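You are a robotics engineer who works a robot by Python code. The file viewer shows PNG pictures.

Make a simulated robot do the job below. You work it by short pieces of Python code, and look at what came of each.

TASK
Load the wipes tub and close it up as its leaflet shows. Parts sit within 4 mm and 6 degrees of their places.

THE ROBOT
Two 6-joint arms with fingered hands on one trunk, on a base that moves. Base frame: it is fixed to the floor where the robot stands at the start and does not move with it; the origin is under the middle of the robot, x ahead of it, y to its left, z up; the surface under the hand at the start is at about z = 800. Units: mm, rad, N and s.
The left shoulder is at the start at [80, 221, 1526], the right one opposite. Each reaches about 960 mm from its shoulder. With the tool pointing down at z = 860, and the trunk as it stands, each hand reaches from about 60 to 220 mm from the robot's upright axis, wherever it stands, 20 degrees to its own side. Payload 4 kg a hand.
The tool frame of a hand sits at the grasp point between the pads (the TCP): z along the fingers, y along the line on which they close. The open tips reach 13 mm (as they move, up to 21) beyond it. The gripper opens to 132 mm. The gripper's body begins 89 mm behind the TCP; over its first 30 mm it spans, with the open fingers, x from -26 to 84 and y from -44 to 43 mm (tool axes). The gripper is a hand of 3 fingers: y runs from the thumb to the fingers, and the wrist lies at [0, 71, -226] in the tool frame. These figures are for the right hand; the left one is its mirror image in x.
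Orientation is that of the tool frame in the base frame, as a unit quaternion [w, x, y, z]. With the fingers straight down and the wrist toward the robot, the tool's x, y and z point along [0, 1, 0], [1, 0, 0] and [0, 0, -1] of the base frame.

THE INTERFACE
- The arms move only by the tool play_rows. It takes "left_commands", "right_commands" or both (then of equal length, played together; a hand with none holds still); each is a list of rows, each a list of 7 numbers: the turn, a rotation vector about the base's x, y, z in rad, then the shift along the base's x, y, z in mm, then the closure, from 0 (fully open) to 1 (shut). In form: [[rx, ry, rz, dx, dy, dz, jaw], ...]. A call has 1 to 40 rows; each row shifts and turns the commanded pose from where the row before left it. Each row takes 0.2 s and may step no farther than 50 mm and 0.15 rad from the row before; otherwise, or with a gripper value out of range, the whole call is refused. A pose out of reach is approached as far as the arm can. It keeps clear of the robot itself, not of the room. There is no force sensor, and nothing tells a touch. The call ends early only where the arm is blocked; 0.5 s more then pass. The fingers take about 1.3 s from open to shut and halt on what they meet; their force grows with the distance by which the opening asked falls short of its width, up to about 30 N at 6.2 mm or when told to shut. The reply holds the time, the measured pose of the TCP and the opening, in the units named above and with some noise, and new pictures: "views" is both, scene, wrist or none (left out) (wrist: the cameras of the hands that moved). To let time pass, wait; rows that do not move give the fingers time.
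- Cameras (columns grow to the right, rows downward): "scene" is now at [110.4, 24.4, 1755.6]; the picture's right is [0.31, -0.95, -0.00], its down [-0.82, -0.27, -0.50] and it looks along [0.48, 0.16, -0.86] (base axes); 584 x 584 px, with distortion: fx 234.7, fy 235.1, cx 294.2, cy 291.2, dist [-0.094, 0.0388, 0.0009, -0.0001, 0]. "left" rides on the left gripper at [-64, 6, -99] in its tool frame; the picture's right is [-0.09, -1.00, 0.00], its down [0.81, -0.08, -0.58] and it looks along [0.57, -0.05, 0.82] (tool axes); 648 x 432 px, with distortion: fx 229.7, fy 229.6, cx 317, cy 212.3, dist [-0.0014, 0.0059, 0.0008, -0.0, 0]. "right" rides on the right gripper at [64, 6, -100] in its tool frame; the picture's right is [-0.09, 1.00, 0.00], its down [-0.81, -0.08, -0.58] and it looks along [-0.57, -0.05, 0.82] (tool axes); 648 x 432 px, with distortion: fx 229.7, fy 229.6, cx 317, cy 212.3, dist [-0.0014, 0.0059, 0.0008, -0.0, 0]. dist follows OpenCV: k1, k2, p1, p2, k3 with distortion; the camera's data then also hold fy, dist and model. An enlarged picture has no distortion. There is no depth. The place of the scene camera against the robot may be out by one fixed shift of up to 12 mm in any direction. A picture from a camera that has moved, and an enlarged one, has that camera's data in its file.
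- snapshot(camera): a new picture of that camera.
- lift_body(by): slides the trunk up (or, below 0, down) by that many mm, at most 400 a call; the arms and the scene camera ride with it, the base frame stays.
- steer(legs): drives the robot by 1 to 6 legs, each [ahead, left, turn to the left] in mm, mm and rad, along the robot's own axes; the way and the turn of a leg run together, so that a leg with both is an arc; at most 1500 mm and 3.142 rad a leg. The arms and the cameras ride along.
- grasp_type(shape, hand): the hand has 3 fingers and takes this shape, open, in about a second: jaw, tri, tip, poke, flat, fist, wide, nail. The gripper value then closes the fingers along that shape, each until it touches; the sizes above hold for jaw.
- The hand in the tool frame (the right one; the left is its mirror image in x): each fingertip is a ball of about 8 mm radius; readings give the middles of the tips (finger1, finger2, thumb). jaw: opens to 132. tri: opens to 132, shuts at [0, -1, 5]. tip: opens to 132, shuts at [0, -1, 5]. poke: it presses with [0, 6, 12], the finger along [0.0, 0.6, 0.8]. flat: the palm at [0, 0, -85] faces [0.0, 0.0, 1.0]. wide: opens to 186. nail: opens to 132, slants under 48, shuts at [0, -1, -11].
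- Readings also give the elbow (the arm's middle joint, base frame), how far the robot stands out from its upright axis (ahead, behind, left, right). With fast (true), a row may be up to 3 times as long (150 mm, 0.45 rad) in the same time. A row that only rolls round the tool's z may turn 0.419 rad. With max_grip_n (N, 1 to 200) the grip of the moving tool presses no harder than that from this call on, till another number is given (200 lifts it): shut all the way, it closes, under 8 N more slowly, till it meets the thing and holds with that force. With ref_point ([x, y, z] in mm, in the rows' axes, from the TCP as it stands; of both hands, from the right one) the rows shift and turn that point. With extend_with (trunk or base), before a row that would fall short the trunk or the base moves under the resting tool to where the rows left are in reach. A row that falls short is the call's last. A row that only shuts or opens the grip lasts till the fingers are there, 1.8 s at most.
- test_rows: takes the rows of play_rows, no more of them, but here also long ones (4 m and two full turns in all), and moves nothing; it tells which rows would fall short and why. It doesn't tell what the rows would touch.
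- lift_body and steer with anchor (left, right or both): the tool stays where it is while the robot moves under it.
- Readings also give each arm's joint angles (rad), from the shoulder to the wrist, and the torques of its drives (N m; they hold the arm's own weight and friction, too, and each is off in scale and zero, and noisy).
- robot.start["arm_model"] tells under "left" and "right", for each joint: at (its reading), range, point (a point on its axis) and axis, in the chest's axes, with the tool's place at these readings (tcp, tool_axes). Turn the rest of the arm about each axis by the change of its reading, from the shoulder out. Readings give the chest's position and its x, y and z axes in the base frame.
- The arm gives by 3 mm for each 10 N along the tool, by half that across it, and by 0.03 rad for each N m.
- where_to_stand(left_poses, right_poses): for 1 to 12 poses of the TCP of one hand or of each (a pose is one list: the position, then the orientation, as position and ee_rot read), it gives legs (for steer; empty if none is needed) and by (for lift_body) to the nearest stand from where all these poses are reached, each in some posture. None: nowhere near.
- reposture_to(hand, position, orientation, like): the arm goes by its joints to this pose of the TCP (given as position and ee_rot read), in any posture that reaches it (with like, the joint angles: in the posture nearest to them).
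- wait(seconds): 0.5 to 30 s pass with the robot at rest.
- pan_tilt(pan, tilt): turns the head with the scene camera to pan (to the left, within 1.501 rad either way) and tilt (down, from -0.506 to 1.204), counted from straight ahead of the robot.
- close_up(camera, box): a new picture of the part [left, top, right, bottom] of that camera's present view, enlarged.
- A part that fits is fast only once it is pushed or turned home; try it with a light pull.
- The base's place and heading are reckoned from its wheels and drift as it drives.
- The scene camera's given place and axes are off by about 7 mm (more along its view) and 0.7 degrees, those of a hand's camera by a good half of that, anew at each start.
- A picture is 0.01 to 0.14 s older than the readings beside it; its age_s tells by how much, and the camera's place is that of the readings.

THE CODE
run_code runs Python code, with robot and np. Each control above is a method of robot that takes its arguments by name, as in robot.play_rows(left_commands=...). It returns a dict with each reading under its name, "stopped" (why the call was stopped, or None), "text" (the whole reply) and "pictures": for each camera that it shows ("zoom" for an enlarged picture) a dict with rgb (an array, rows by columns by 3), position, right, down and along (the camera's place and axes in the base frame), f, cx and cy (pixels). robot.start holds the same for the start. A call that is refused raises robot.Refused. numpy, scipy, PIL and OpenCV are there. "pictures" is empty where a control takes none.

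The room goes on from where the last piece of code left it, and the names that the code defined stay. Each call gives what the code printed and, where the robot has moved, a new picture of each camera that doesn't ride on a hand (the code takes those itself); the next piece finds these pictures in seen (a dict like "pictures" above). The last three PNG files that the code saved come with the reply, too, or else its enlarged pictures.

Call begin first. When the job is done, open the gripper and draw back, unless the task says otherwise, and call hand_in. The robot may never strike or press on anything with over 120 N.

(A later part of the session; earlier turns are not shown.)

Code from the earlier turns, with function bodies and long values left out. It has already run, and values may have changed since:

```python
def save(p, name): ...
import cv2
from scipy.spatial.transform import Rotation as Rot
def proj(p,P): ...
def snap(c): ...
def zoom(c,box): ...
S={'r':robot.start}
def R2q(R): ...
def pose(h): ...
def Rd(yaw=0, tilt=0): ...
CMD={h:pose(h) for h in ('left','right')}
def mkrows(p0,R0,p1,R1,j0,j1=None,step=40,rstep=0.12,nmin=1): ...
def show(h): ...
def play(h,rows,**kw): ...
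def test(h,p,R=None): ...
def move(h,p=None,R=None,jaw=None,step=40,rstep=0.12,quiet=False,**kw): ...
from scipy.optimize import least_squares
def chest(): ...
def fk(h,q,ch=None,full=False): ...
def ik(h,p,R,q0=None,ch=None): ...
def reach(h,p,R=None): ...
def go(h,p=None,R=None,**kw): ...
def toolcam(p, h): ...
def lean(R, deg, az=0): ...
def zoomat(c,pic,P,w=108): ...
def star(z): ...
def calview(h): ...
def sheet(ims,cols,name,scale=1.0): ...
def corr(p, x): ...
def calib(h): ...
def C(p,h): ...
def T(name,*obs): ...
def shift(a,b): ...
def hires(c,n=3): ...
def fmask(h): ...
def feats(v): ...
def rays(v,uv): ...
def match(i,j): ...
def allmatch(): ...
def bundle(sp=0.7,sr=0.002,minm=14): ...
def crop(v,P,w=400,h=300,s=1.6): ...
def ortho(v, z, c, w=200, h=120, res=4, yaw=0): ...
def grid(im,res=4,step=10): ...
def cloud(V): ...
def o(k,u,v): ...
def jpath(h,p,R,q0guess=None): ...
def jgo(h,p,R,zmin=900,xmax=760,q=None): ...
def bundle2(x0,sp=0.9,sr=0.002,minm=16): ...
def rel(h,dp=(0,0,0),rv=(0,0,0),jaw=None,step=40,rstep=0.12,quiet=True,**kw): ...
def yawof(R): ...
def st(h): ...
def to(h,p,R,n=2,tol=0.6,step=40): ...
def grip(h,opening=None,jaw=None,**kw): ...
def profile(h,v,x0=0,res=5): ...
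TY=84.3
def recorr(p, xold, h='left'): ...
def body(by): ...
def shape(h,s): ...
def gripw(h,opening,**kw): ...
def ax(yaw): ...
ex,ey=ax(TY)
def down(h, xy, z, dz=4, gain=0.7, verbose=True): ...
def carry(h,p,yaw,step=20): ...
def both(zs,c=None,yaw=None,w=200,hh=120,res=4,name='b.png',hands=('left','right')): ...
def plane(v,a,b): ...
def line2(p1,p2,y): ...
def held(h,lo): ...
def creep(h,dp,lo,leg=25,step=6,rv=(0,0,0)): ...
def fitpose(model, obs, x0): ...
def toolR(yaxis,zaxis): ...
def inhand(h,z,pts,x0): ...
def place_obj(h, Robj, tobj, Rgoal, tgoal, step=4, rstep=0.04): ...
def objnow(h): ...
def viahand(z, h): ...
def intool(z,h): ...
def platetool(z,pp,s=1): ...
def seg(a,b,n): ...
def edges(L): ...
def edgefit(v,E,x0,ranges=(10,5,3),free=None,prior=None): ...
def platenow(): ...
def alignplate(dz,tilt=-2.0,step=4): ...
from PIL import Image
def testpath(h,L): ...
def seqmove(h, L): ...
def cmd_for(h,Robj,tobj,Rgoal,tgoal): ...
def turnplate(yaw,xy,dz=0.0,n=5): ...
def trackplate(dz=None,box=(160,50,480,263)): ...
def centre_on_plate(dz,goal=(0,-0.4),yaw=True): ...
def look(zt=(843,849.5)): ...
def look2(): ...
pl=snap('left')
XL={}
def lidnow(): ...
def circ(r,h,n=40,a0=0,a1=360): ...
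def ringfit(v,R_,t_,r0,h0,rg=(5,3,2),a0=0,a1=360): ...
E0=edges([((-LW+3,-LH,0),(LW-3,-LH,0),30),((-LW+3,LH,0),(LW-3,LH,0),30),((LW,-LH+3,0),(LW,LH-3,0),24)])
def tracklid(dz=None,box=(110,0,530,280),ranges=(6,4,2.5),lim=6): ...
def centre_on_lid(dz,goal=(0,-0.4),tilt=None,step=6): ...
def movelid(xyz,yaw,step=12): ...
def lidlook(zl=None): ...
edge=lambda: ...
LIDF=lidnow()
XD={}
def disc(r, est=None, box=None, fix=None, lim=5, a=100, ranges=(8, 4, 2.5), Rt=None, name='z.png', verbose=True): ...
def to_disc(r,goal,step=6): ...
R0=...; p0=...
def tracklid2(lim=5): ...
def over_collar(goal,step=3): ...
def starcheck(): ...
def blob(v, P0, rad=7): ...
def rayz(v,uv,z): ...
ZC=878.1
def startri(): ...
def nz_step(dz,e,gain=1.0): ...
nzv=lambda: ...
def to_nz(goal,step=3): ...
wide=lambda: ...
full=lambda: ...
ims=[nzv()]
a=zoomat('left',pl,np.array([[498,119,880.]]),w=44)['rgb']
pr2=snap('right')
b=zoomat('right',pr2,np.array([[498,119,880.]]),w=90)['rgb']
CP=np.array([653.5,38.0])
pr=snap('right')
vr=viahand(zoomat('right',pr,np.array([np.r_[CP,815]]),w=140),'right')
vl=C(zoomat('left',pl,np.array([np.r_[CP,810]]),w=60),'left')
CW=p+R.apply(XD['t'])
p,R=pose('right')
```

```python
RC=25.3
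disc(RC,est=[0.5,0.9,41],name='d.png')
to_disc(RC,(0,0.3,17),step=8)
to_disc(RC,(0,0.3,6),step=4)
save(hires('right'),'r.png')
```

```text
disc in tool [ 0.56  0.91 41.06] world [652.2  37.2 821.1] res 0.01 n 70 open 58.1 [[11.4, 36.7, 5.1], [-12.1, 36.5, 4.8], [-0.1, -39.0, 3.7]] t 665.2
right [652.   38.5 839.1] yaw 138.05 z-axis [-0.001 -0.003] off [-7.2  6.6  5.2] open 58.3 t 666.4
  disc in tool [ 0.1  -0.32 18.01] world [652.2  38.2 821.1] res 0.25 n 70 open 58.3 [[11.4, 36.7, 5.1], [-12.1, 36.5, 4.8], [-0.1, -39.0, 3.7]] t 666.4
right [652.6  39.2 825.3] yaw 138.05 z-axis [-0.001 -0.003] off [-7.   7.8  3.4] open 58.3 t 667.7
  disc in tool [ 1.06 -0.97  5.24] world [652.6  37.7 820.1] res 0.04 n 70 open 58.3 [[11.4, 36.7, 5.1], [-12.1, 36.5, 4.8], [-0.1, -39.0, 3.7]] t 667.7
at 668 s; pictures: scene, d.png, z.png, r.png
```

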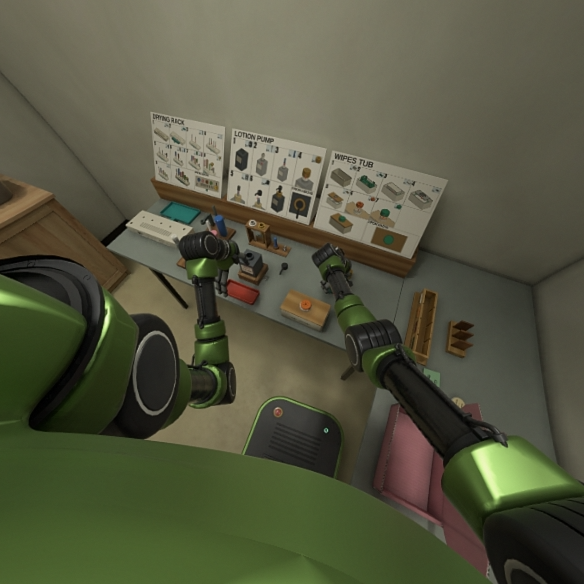

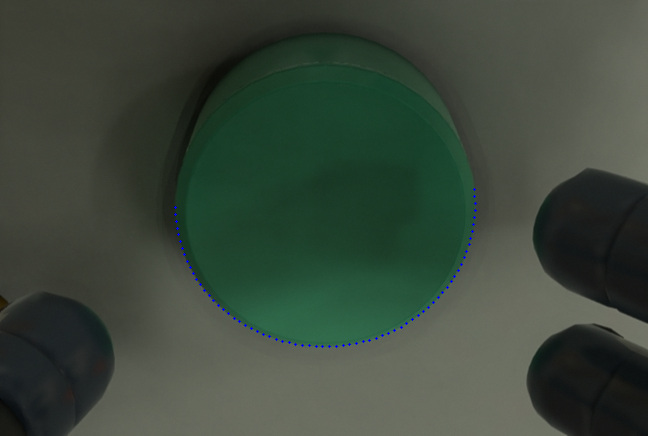

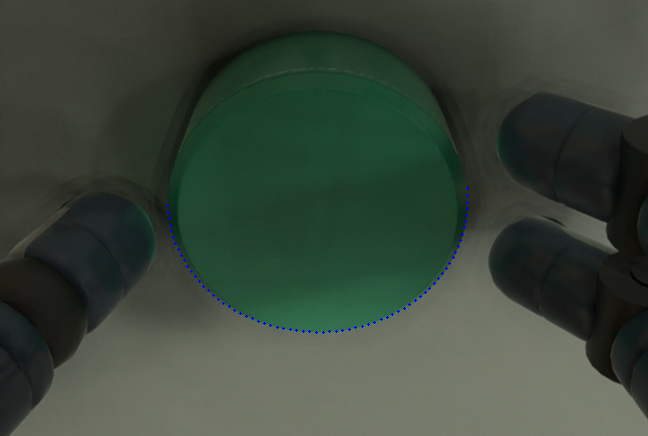

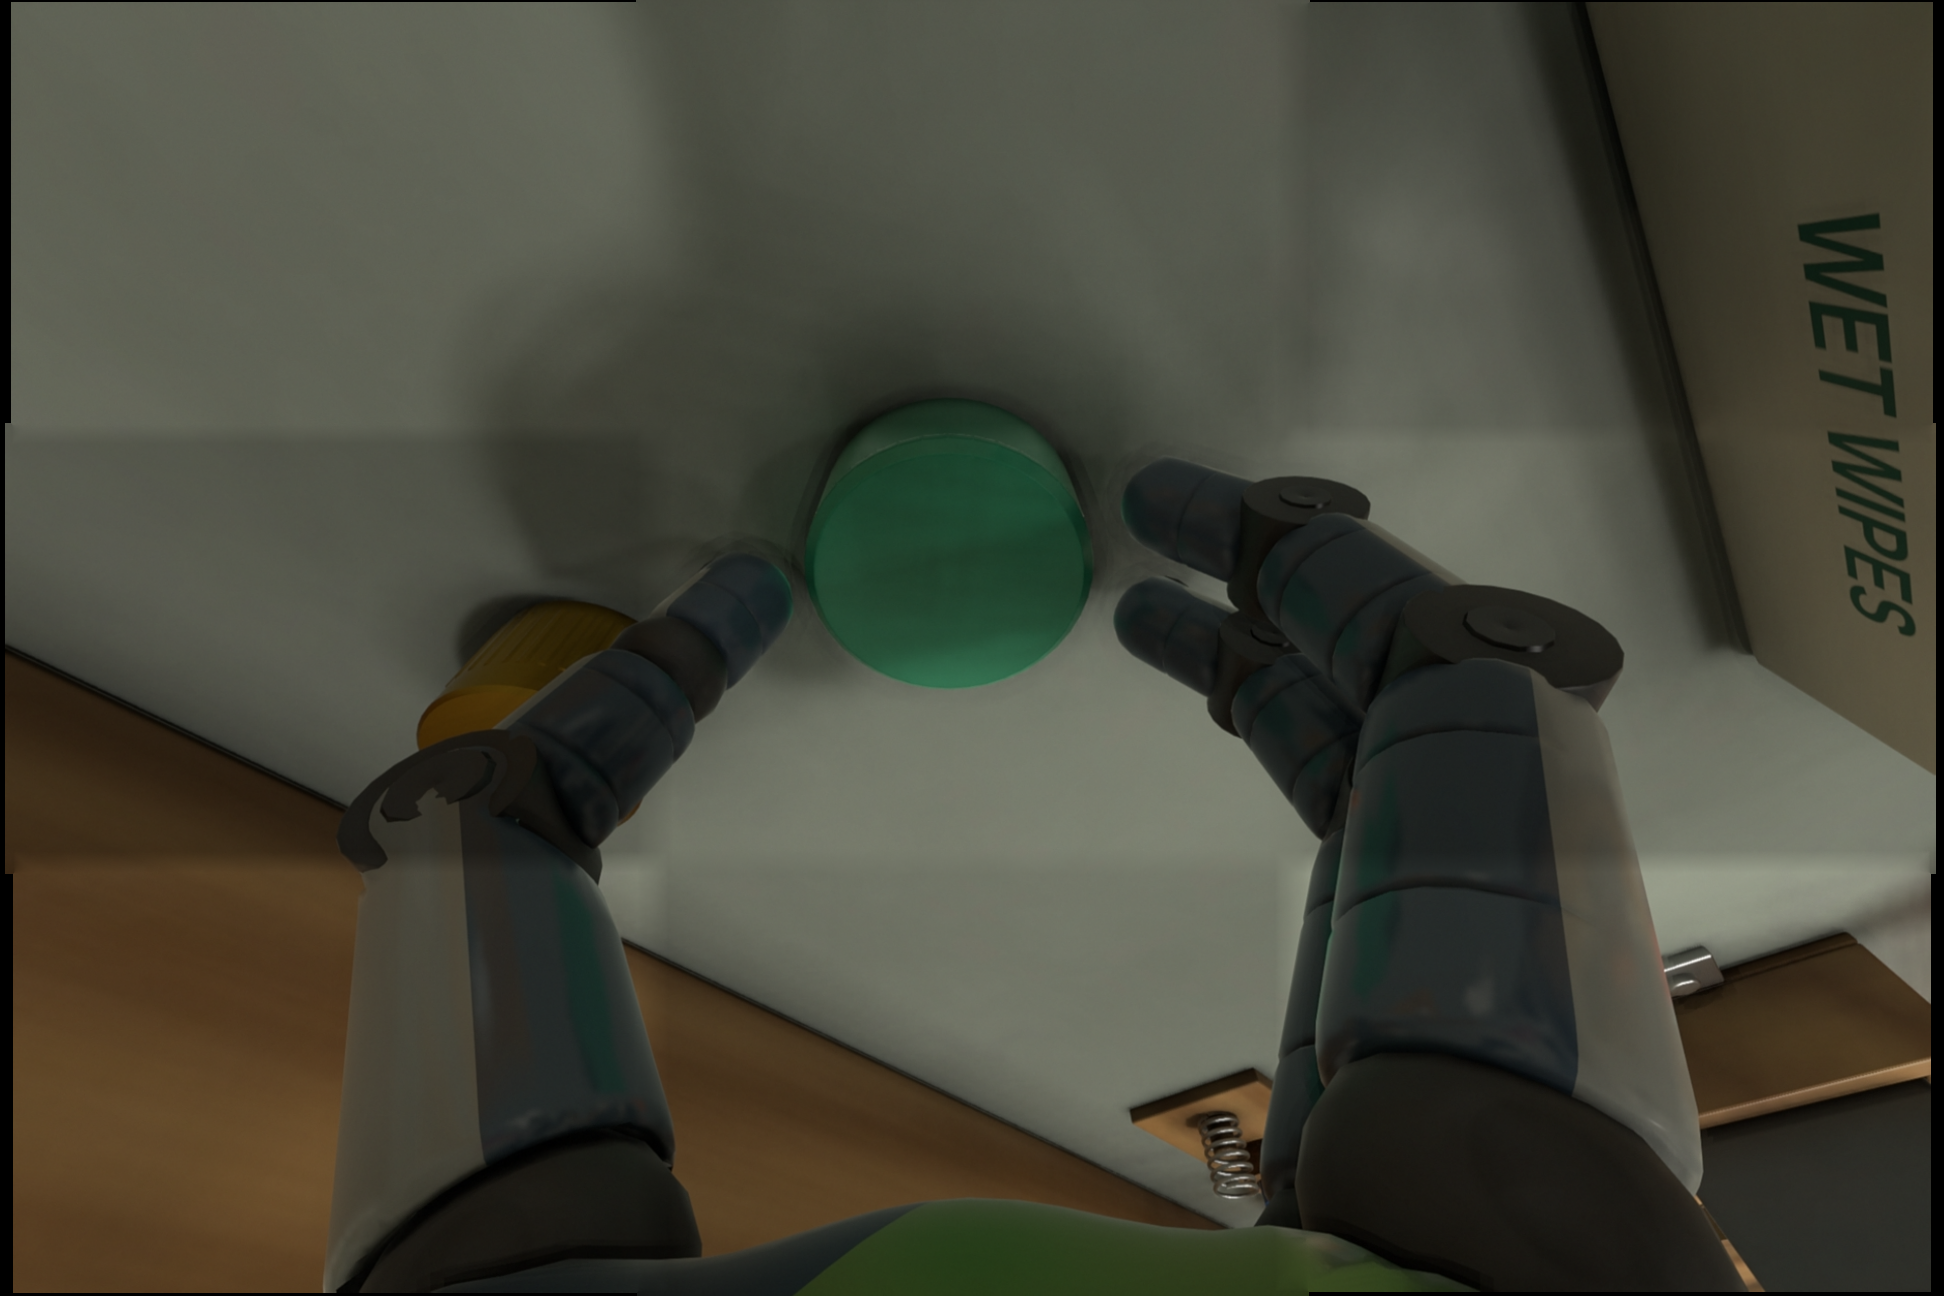

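```python
to_disc(RC,(0.3,0.3,-1.0),step=3)
grip('right',jaw=1.0,max_grip_n=7); st('right'); disc(RC,name='d.png')
rel('right',[0,0,7],step=3); st('right'); disc(RC,name='d.png')
p0,R0=CMD['right']; seqmove('right',[(p0+[-6,6,1],R0,3),(p0+[0,-6,0],R0,4),(p0,R0,3)]); disc(RC,name='d.png')
save(zoomat('left',pl,np.array([np.r_[CP,820]]),w=70),'l.png')
```

```text
right [653.1  37.1 819. ] yaw 138.05 z-axis [-0.001 -0.003] off [-6.9  7.1  3.3] open 58.3 t 668.9
  disc in tool [-0.33  1.47 -1.02] world [652.2  38.3 820. ] res 0.05 n 70 open 58.3 [[11.4, 36.7, 5.1], [-12.1, 36.5, 4.8], [-0.1, -39.0, 3.7]] t 668.9
jaw 1.000 open 43.9 [[12.3, 31.2, 4.7], [-11.7, 29.4, 5.4], [-0.3, -31.5, 3.5]]
right [653.1  37.3 819. ] yaw 138.05 z-axis [-0.001 -0.003] off [-6.9  7.3  3.3] open 43.9 t 670.1
  disc in tool [ 0.22  1.02 -1.44] world [652.2  37.8 820.4] res 0.25 n 68 open 43.9 [[12.3, 31.2, 4.7], [-11.7, 29.4, 5.4], [-0.3, -31.5, 3.5]] t 670.1
right [653.2  36.9 826.9] yaw 138.05 z-axis [ 0.002 -0.004] off [-6.8  6.9  4.2] open 44.3 t 671.1
  disc in tool [-5.49  0.69  4.72] world [656.4  41.4 822.2] res 0.42 n 63 open 44.3 [[12.3, 31.2, 4.7], [-11.7, 29.4, 5.4], [-0.3, -31.5, 3.5]] t 671.1
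Traceback (most recent call last):
  File "code178", line 3, in <module>
    rel('right',[0,0,7],step=3); st('right'); disc(RC,name='d.png')
                                              ~~~~^^^^^^^^^^^^^^^^^
  File "code154", line 17, in disc
    if np.linalg.norm(x[3:]-t0)>lim or k<35: raise RuntimeError('disc fit off')
                                             ^^^^^^^^^^^^^^^^^^^^^^^^^^^^^^^^^^
RuntimeError: disc fit off
at 671 s; pictures: scene, z.png, d.png
```

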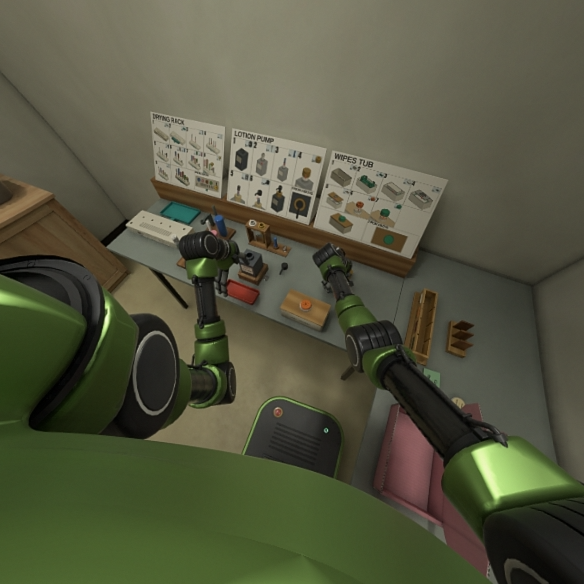

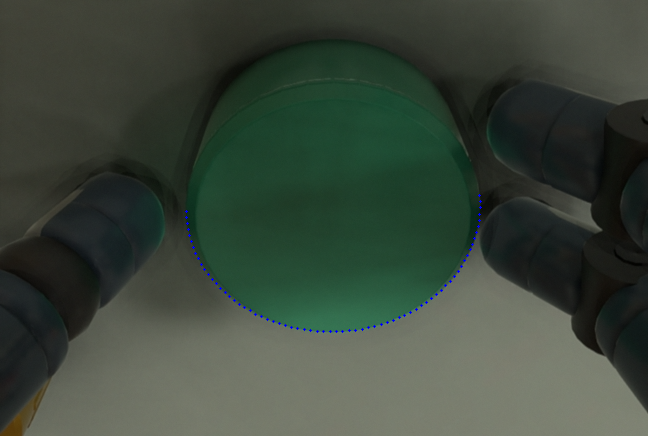

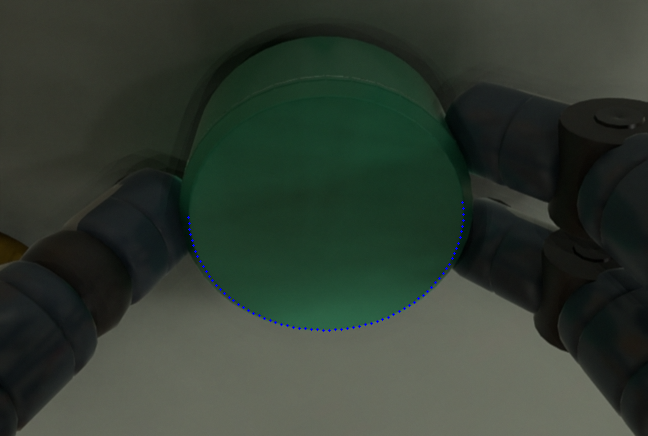

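```python
XD['t']=np.array([0.2,1.0,-1.2])
carry('right',[640,50,870],150,step=12); held('right',38)
carry('right',[600,90,922],174.3,step=14); held('right',38)
p,R=pose('right'); tgt=np.array([498.5,119.2])-R.apply(XD['t'])[:2]
carry('right',[tgt[0],tgt[1],914],174.3,step=12); held('right',38)
p,R=pose('right'); XL['x'][3:]=R.inv().apply(np.array([498.5,119.2,868.3])-p); tracklid2(lim=7)
save(zoom('right',[230,110,410,260]),'d.png'); save(zoomat('left',pl,np.array([[498,119,892.]]),w=90),'l.png')
```

```text
right [638.6  48.9 870.2] yaw 150.00 z-axis [ 0.001 -0.006] off [-8.2  5.8  4.4] open 44.3 t 672.6
right [602.5  91.7 921.7] yaw 174.32 z-axis [-0.006 -0.003] off [-5.7  7.5  4.1] open 44.3 t 674.4
right [499.2 119.7 912.7] yaw 174.32 z-axis [-0.004 -0.001] off [-6.   8.   2.8] open 44.3 t 676.7
  lid in tool [ 4.01  0.82 41.36] world [497.8 115.7 871.3] res 0.02 n 62 open 44.3 t 676.7
at 677 s; pictures: scene, d.png, l.png
```

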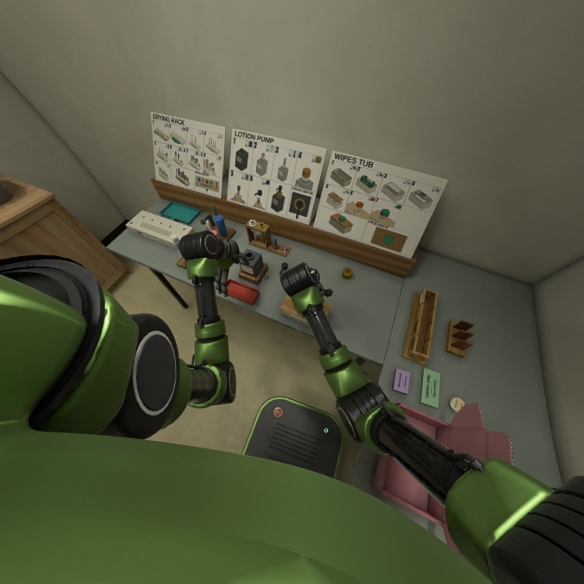

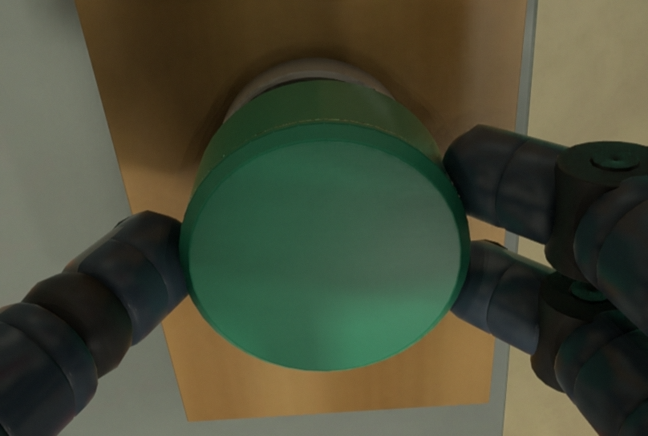

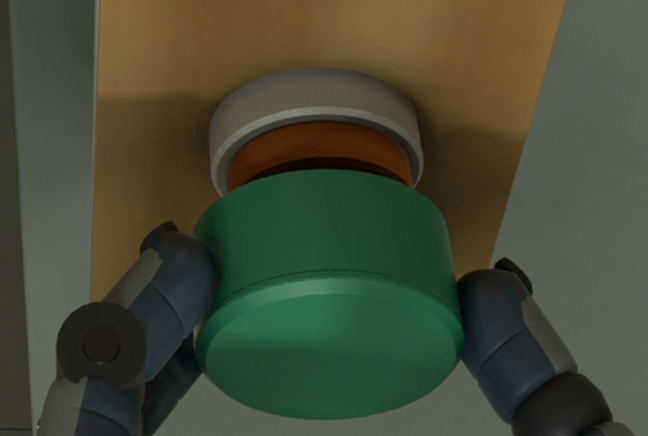

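```python
def lidfix():
    # lid in the tool with its height taken from the reading
    p,R=pose('right'); z=zoom('right',(100,30,540,323)); x0=np.r_[(R.inv()*LIDF[0]).as_rotvec(),R.inv().apply(np.array([498.5,119.2,868.3])-p)]
    x,r,k=edgefit(intool(z,'right'),E0,x0,ranges=(10,5,2.5),free=[3,4]); return p+R.apply(x[3:]),r,k
vl=C(zoomat('left',pl,np.array([[498,119,892.]]),w=90),'left')
y,e_=ringfit(vl,LIDF[0],np.r_[LIDF[1][:2],ZC-9.55],21.9,9.55,rg=(6,3,2),a0=-70,a1=70); print('collar left',y,e_)
CL=np.r_[(LIDF[1]+LIDF[0].apply([y[0],y[1],0]))[:2],ZC]
RTY=Rot.from_euler('z',TY,degrees=True)
def captri(show=True):
    p,R=pose('right'); lw,r,k=lidfix(); cr=lw+[0,0,9.55]
    vr=viahand(zoom('right',[230,120,410,240]),'right'); vl=C(zoomat('left',pl,np.array([[498,119,895.]]),w=90),'left')
    top=p+R.apply(XD['t'])+[0,0,2.0]; H0=top[2]-cr[2]
    yr,er=ringfit(vr,RTY,top-[0,0,2.0],25.3,0,rg=(3,2,1.5),a0=-75,a1=75); Pr=top-[0,0,2]+RTY.apply([yr[0],yr[1],0])
    # same circle in the left view: flat top, found from a coarse search along the line of sight
    best=None
    for da in np.arange(-8,8.1,1.0):
        c=CL+(top-cr)+da*ex; yl,el=ringfit(vl,RTY,c,23.3,0,rg=(3,2))
        sc_=el+0.1*abs(yl[2]-23.3)
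        if best is None or sc_<best[0]: best=(sc_,c+RTY.apply([yl[0],yl[1],0]),yl[2],el)
    Pl=best[1]; o_r=np.array(vr['position']); o_l=np.array(vl['position'])
    on=lambda o,P,z:o+(P-o)*(z-o[2])/(P[2]-o[2])
    f=lambda H:((on(o_r,Pr,cr[2]+H-2)-cr)[:2],(on(o_l,Pl,CL[2]+H)-CL)[:2])
    H=least_squares(lambda H:(f(H[0])[0]-f(H[0])[1])@ex[:2],[H0]).x[0]; a,b=f(H)
    print('cap top %.2f above collar top (reading %.2f); along %.2f; across right %.2f left %.2f'%(H,H0,a@ex[:2],a@ey[:2],b@ey[:2]),'| r',yr[2].round(2),round(er,2),best[2].round(2),round(best[3],2),'lid',lw.round(1),round(r,2),k)
    ims=[]
    for v,P,r_ in ((vr,Pr,yr[2]),(vl,Pl,best[2])):
        im=v['rgb'].copy()
        for q in proj(v,circ(r_,0,60)[0]+P): cv2.circle(im,(int(round(q[0])),int(round(q[1]))),1,(255,0,0),-1)
        ims.append(im)
    sheet(ims,2,'l.png'); return H,a@ex[:2],(a+b)@ey[:2]/2
e=captri()
```

```text
collar left [ 1.72  -0.291 20.397] 0.17081423465679535
cap top 39.41 above collar top (reading 38.06); along 0.28; across right 1.29 left 0.99 | r 25.42 0.05 23.6 0.07 lid [499.3 118.6 868.3] 0.23 69
at 677 s; pictures: l.png
```

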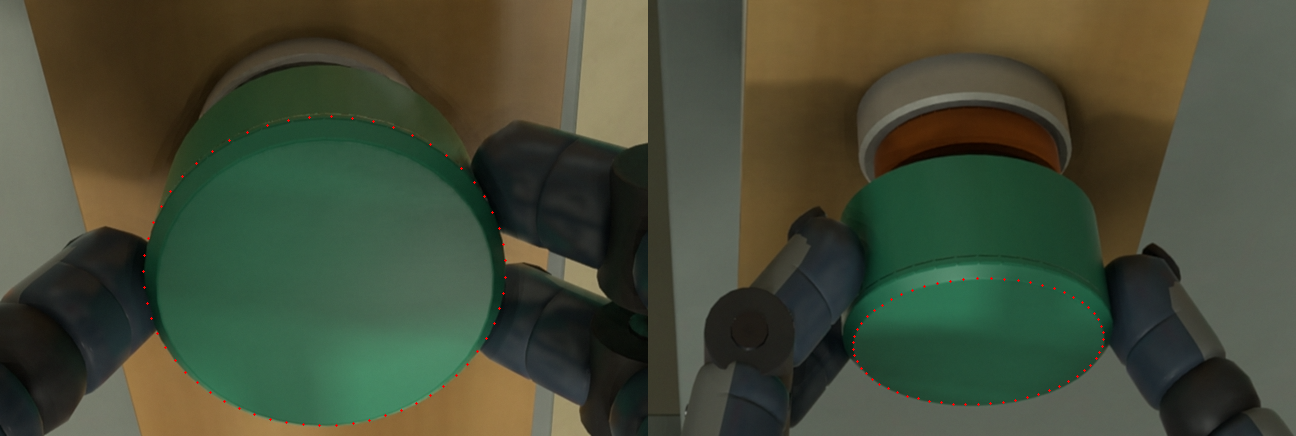

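```python
CL=np.r_[(LIDF[1]+LIDF[0].apply([0.27,-0.79,0]))[:2],ZC]
e=captri()
def cap_step(dz,e,gain=0.7):
    d=-gain*(e[1]*ex+e[2]*ey)+[0,0,-dz]; assert np.linalg.norm(d[:2])<4
    rel('right',d,step=2); st('right'); held('right',38); return captri()
e=cap_step(5,e); e=cap_step(5,e)
```

```text
cap top 38.76 above collar top (reading 38.06); along 0.67; across right 1.28 left 1.26 | r 25.42 0.04 23.51 0.12 lid [499.3 118.7 868.3] 0.23 69
right [500.5 118.6 908.4] yaw 174.32 z-axis [-0.004 -0.001] off [-5.6  7.4  3.5] open 44.3 t 677.6
cap top 33.72 above collar top (reading 33.76); along 0.03; across right -0.27 left -0.37 | r 25.41 0.05 23.45 0.09 lid [499.2 118.8 868.3] 0.24 65
right [498.8 118.1 903.4] yaw 174.32 z-axis [-0.004 -0.001] off [-7.   6.9  3.5] open 44.3 t 678.5
cap top 29.45 above collar top (reading 28.75); along -0.42; across right -0.16 left -0.23 | r 25.41 0.05 23.53 0.09 lid [497.6 118.3 868.3] 0.15 65
at 679 s; pictures: scene, l.png
```

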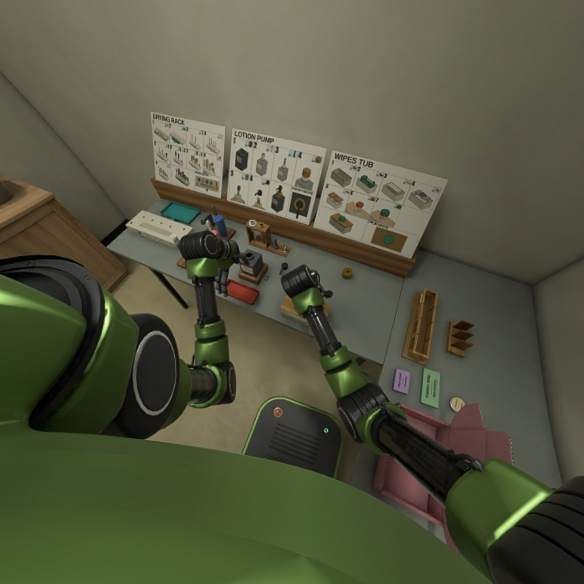

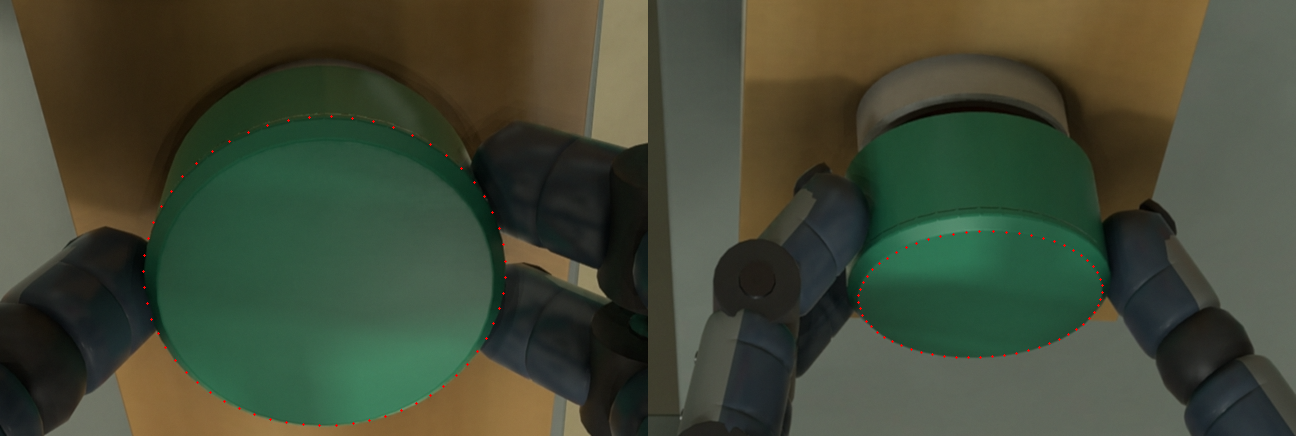

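```python
e=cap_step(4,e,0.5)
for i in range(7):
    H0=e[0]; e=cap_step(2,e,0.5 if H0>22 else 0)
    if pose('right')[0][2]-CMD['right'][0][2]>7.5: break
print(S['r']['right_fingertips'])
```

```text
right [499.6 118.5 898.3] yaw 174.32 z-axis [-0.006 -0.003] off [-6.2  7.1  2.4] open 44.3 t 679.5
cap top 25.58 above collar top (reading 23.65); along -0.72; across right -0.95 left -0.70 | r 25.48 0.05 23.37 0.09 lid [497.9 118.2 868.3] 0.26 66
right [499.9 119.7 898.6] yaw 174.32 z-axis [-0.006 -0.003] off [-5.5  7.9  4.7] open 44.3 t 680.4
cap top 22.53 above collar top (reading 23.96); along -0.08; across right -0.43 left -1.30 | r 25.48 0.05 23.37 0.1 lid [499.1 120.7 868.3] 0.14 56
right [498.4 118.6 894.8] yaw 174.32 z-axis [-0.006 -0.003] off [-6.6  6.7  2.9] open 44.6 t 681.0
cap top 21.83 above collar top (reading 20.15); along 0.24; across right -0.05 left 0.07 | r 25.49 0.05 23.32 0.12 lid [497.6 117.3 868.3] 0.43 70
right [498.2 120.2 893.1] yaw 174.32 z-axis [-0.006 -0.003] off [-6.8  8.3  3.2] open 44.6 t 681.6
cap top 18.99 above collar top (reading 18.45); along 0.59; across right 0.22 left -0.19 | r 25.49 0.08 23.26 0.07 lid [497.8 119.3 868.3] 0.24 67
right [498.2 120.  891.3] yaw 174.32 z-axis [-0.006 -0.003] off [-6.8  8.1  3.4] open 44.6 t 682.2
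cap top 18.27 above collar top (reading 16.65); along 0.05; across right 0.42 left 0.43 | r 25.53 0.06 23.44 0.11 lid [498.  118.8 868.3] 0.32 70
right [498.3 118.3 890.5] yaw 174.32 z-axis [-0.006 -0.003] off [-6.7  6.4  4.6] open 44.6 t 682.6
cap top 15.84 above collar top (reading 15.85); along -0.36; across right 0.50 left 0.31 | r 25.5 0.06 23.5 0.08 lid [498.4 118.7 868.3] 0.31 72
right [497.  118.3 888. ] yaw 174.32 z-axis [-0.006 -0.003] off [-8.   6.4  4.1] open 44.6 t 683.1
cap top 14.77 above collar top (reading 13.34); along 0.03; across right 0.31 left 0.40 | r 25.46 0.06 23.54 0.08 lid [496.9 117.6 868.3] 0.13 69
right [497.  118.5 887.5] yaw 174.32 z-axis [-0.003 -0.003] off [-8.   6.6  5.6] open 44.5 t 683.5
cap top 13.95 above collar top (reading 12.85); along -0.13; across right 0.52 left 0.41 | r 25.6 0.05 23.62 0.04 lid [497.2 118.3 868.3] 0.35 76
[[11.8, 28.8, 5.0], [-11.7, 29.0, 5.0], [0.2, -31.5, 4.0]]
at 683 s; pictures: scene, l.png
```

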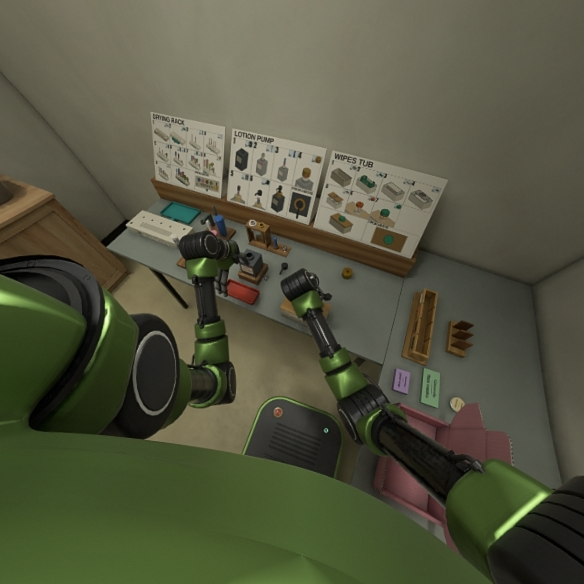

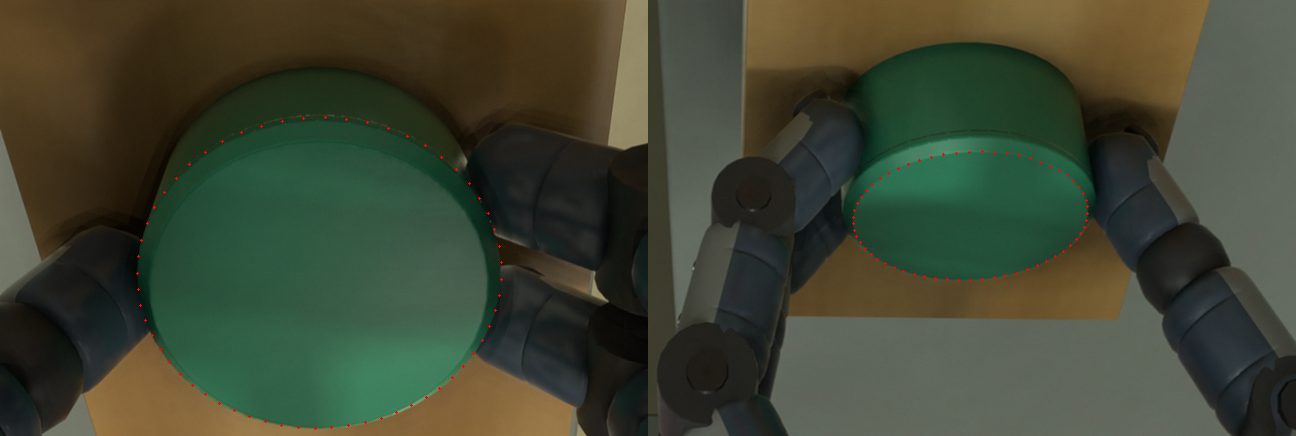

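```python
rel('right',[0,0,1.5],step=1)
grip('right',62); rel('right',[0,0,36],step=9); st('right')
capv=lambda: zoomat('left',pl,np.array([[498,119,880.]]),w=60)['rgb']
ims=[capv()]
shape('right','tri'); grip('right',jaw=1.0,max_grip_n=15)
to('right',[501.0,119.0,910],Rd(174.5),n=1)
for i in range(10):
    rel('right',[0,0,-2.2],step=1.1); st('right')
    if i in (2,4,6): ims.append(capv())
    if pose('right')[0][2]-CMD['right'][0][2]>14.5: break
ims.append(capv())
rel('right',[0,0,16],step=3); rel('right',[0,0,20],step=7); st('right'); ims.append(capv()); sheet(ims,3,'l.png')
```

```text
jaw 0.530 open 61.6 [[12.3, 38.3, 5.1], [-11.9, 37.7, 5.5], [0.3, -39.3, 4.0]]
right [498.6 119.2 923.6] yaw 174.32 z-axis [-0.004 -0.001] off [-6.4  7.3  4.2] open 61.7 t 686.7
tri 131.2 [[12.7, 72.1, 5.0], [-11.7, 72.7, 4.8], [-0.2, -73.7, 5.4]]
jaw 1.000 open 0.0 [[12.2, 0.3, 3.9], [-12.8, 1.2, 3.9], [0.1, -4.8, 1.6]]
right [501.  119.5 909.7] yaw 174.32 z-axis [0.004 0.001] off [-5.3  7.2  4.8] open 0.0 t 694.6
right [500.8 119.3 908.3] yaw 174.32 z-axis [0.004 0.001] off [-5.5  7.   5.6] open 0.0 t 695.5
right [500.  121.2 905.4] yaw 174.89 z-axis [ 0.003 -0.003] off [-6.3  8.9  4.9] open 0.0 t 696.5
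right [499.9 121.3 905.2] yaw 174.89 z-axis [ 0.003 -0.003] off [-6.4  9.   6.9] open 0.0 t 697.5
right [499.9 121.3 905.1] yaw 174.89 z-axis [ 0.003 -0.003] off [-6.4  9.   9. ] open 0.0 t 698.1
right [499.7 121.3 905. ] yaw 174.81 z-axis [ 0.007 -0.002] off [-6.6  9.  11.1] open 0.0 t 698.9
right [499.7 120.  904.8] yaw 174.81 z-axis [ 0.009 -0.   ] off [-6.6  7.7 13.1] open 0.0 t 699.7
right [499.9 120.  904.7] yaw 174.89 z-axis [ 0.01  -0.002] off [-6.4  7.7 15.2] open 0.0 t 700.4
right [499.6 120.2 930.9] yaw 174.89 z-axis [ 0.003 -0.003] off [-6.7  7.9  5.4] open 0.0 t 703.1
at 703 s; pictures: scene, l.png
```

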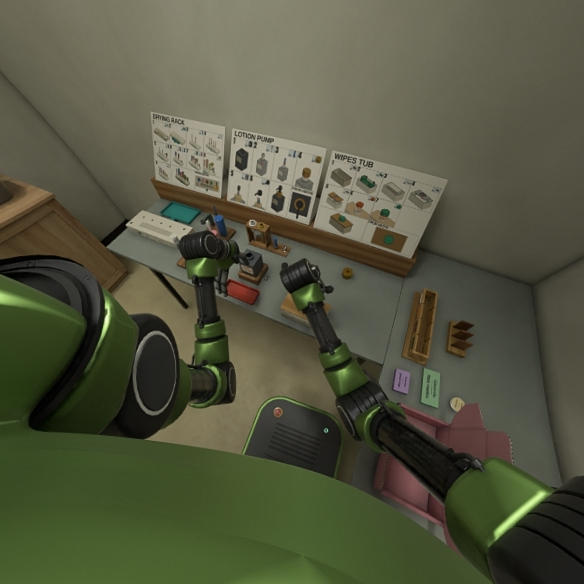

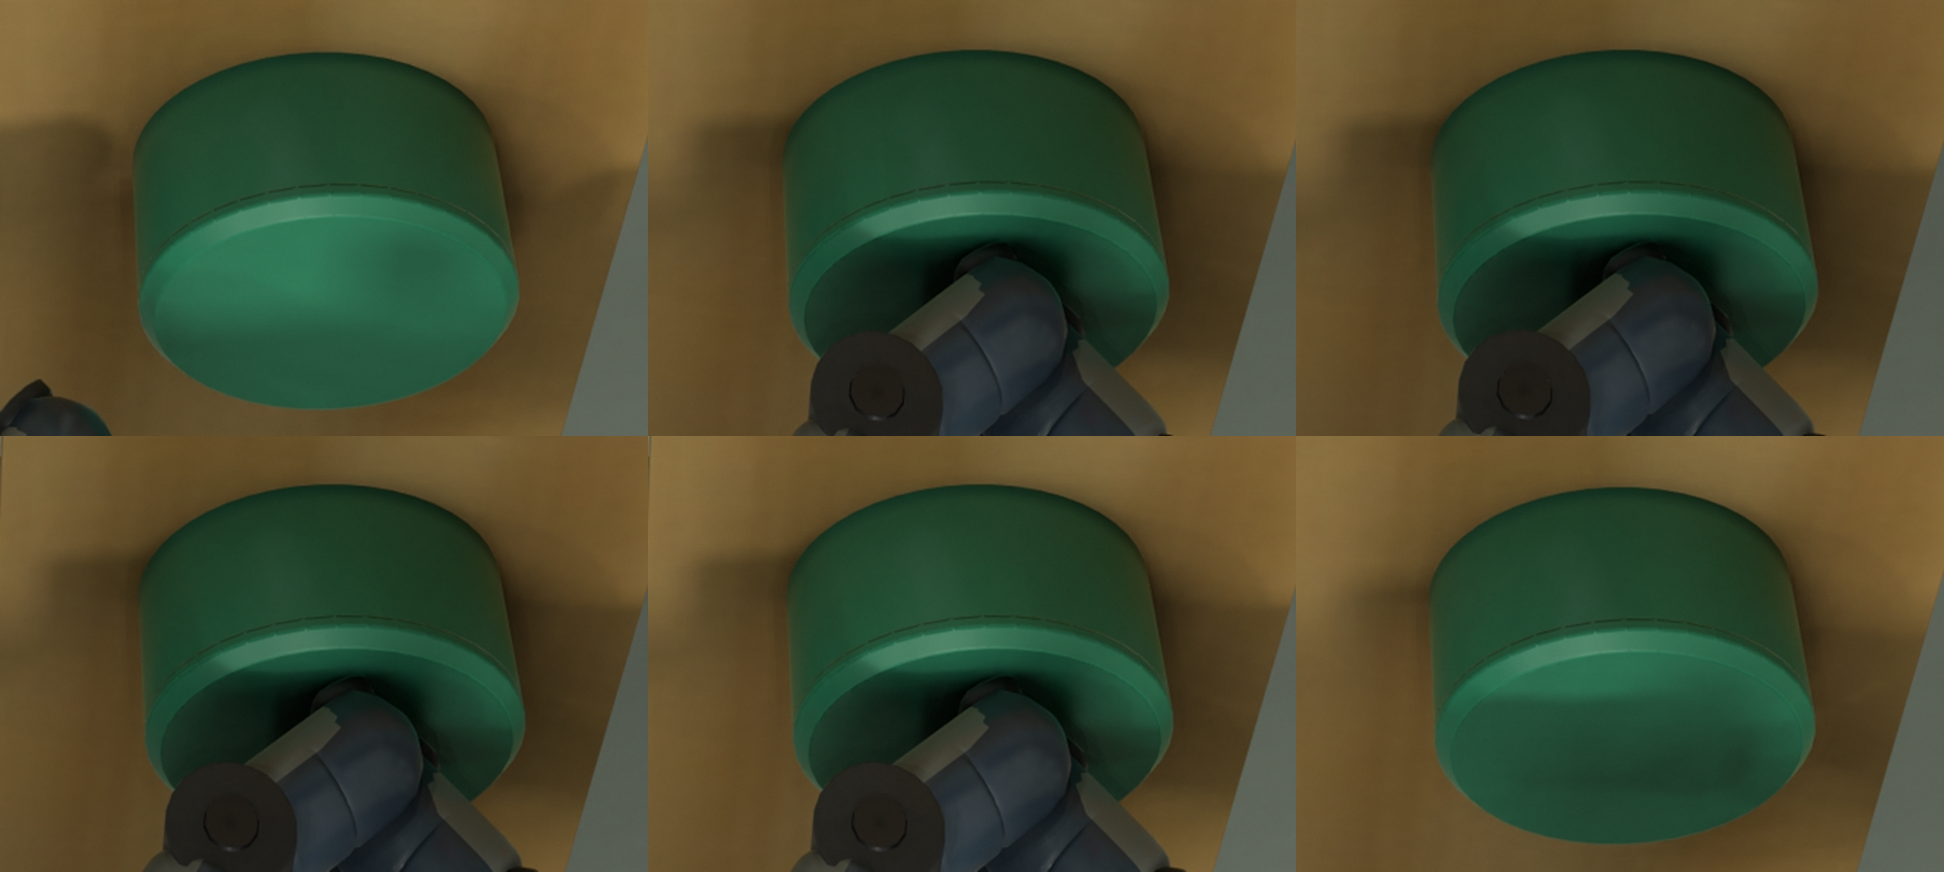

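```python
shape('right','jaw')
go('right',[590,-40,930],Rd(160)); go('right',[590,-50,828],Rd(150)); st('right')
pr2=snap('right')
a=zoomat('right',pr2,np.array([[498,119,876.]]),w=80)['rgb']; b=zoomat('right',pr2,np.array([[498,100,850.]]),w=260)['rgb']
Image.fromarray(pr2['rgb']).save('r.png'); sheet([a,b],2,'l.png')
```

```text
jaw 131.8 [[11.3, 70.9, 6.3], [-12.0, 68.8, 6.9], [-0.2, -71.2, 5.2]]
right pos [578.5 -33.4 935.4] err [-11.5   6.6   5.4] rerr [-0.1  0.2  0.5] open 131.9 t 705.6 stopped None
right pos [580.9 -42.1 831.9] err [-9.1  7.9  3.9] rerr [-0.2  0.   0.4] open 131.9 t 706.8 stopped None
right [580.9 -42.1 831.9] yaw 150.41 z-axis [-0.001 -0.003] off [-9.1  7.9  3.9] open 131.9 t 706.8
at 707 s; pictures: scene, r.png, l.png
```

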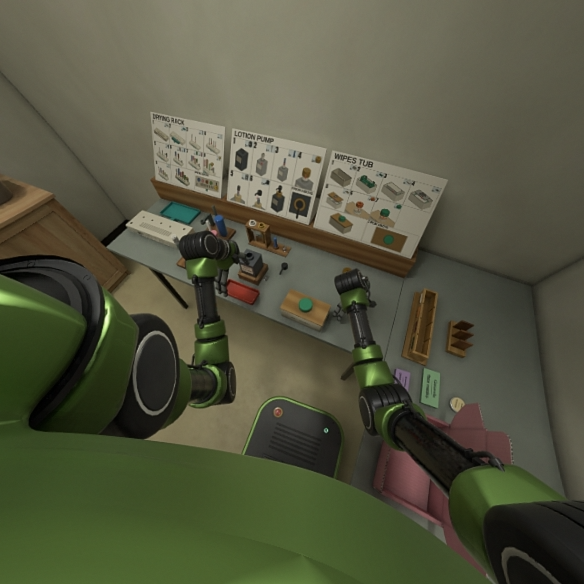

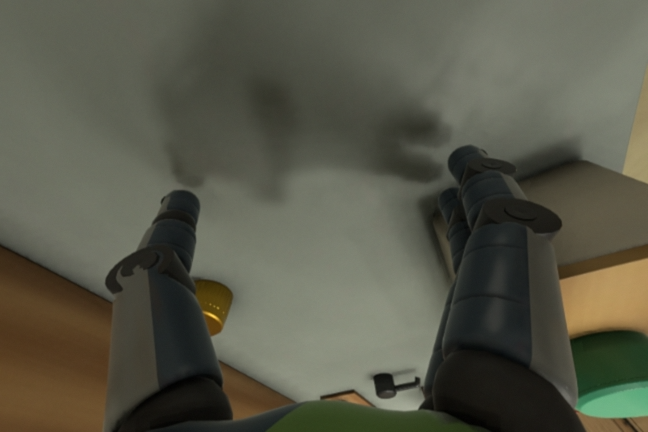

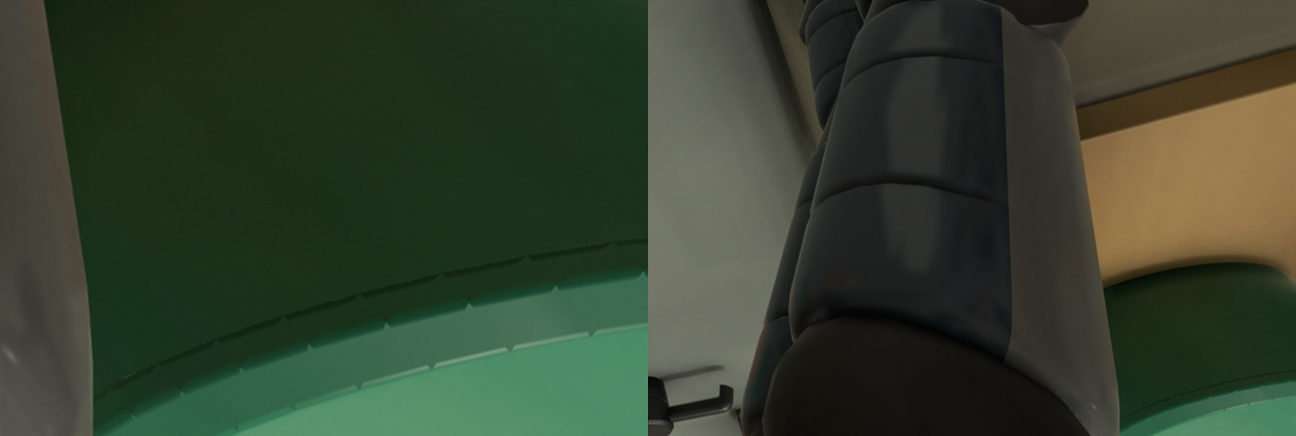

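```python
go('right',[580,-90,850],Rd(165)); go('right',[505,-80,846],Rd(174)); st('right')
vr=viahand(hires('right'),'right'); pr2=snap('right')
b=zoomat('right',pr2,np.array([[496,80,862.]]),w=200); 
Image.fromarray(np.rot90(b['rgb'],2)).resize((1296,864),Image.LANCZOS).save('r.png')
vl=C(zoomat('left',pl,np.array([[498,140,855.]]),w=170),'left'); Image.fromarray(np.rot90(vl['rgb'],2)).resize((1296,864),Image.LANCZOS).save('l.png')
sc=snap('scene'); save(zoomat('scene',sc,np.array([[500,119,850.]]),w=70),'s.png')
```

```text
right pos [574.4 -82.2 852.9] err [-5.6  7.8  2.9] rerr [-0.3  0.   0.5] open 131.9 t 707.9 stopped None
right pos [497.3 -73.3 850.8] err [-7.7  6.7  4.8] rerr [-0.2  0.   0.2] open 131.9 t 708.9 stopped None
right [497.3 -73.3 850.8] yaw 174.25 z-axis [-0.    -0.003] off [-7.7  6.7  4.8] open 131.9 t 708.9
at 709 s; pictures: scene, r.png, l.png, s.png
```

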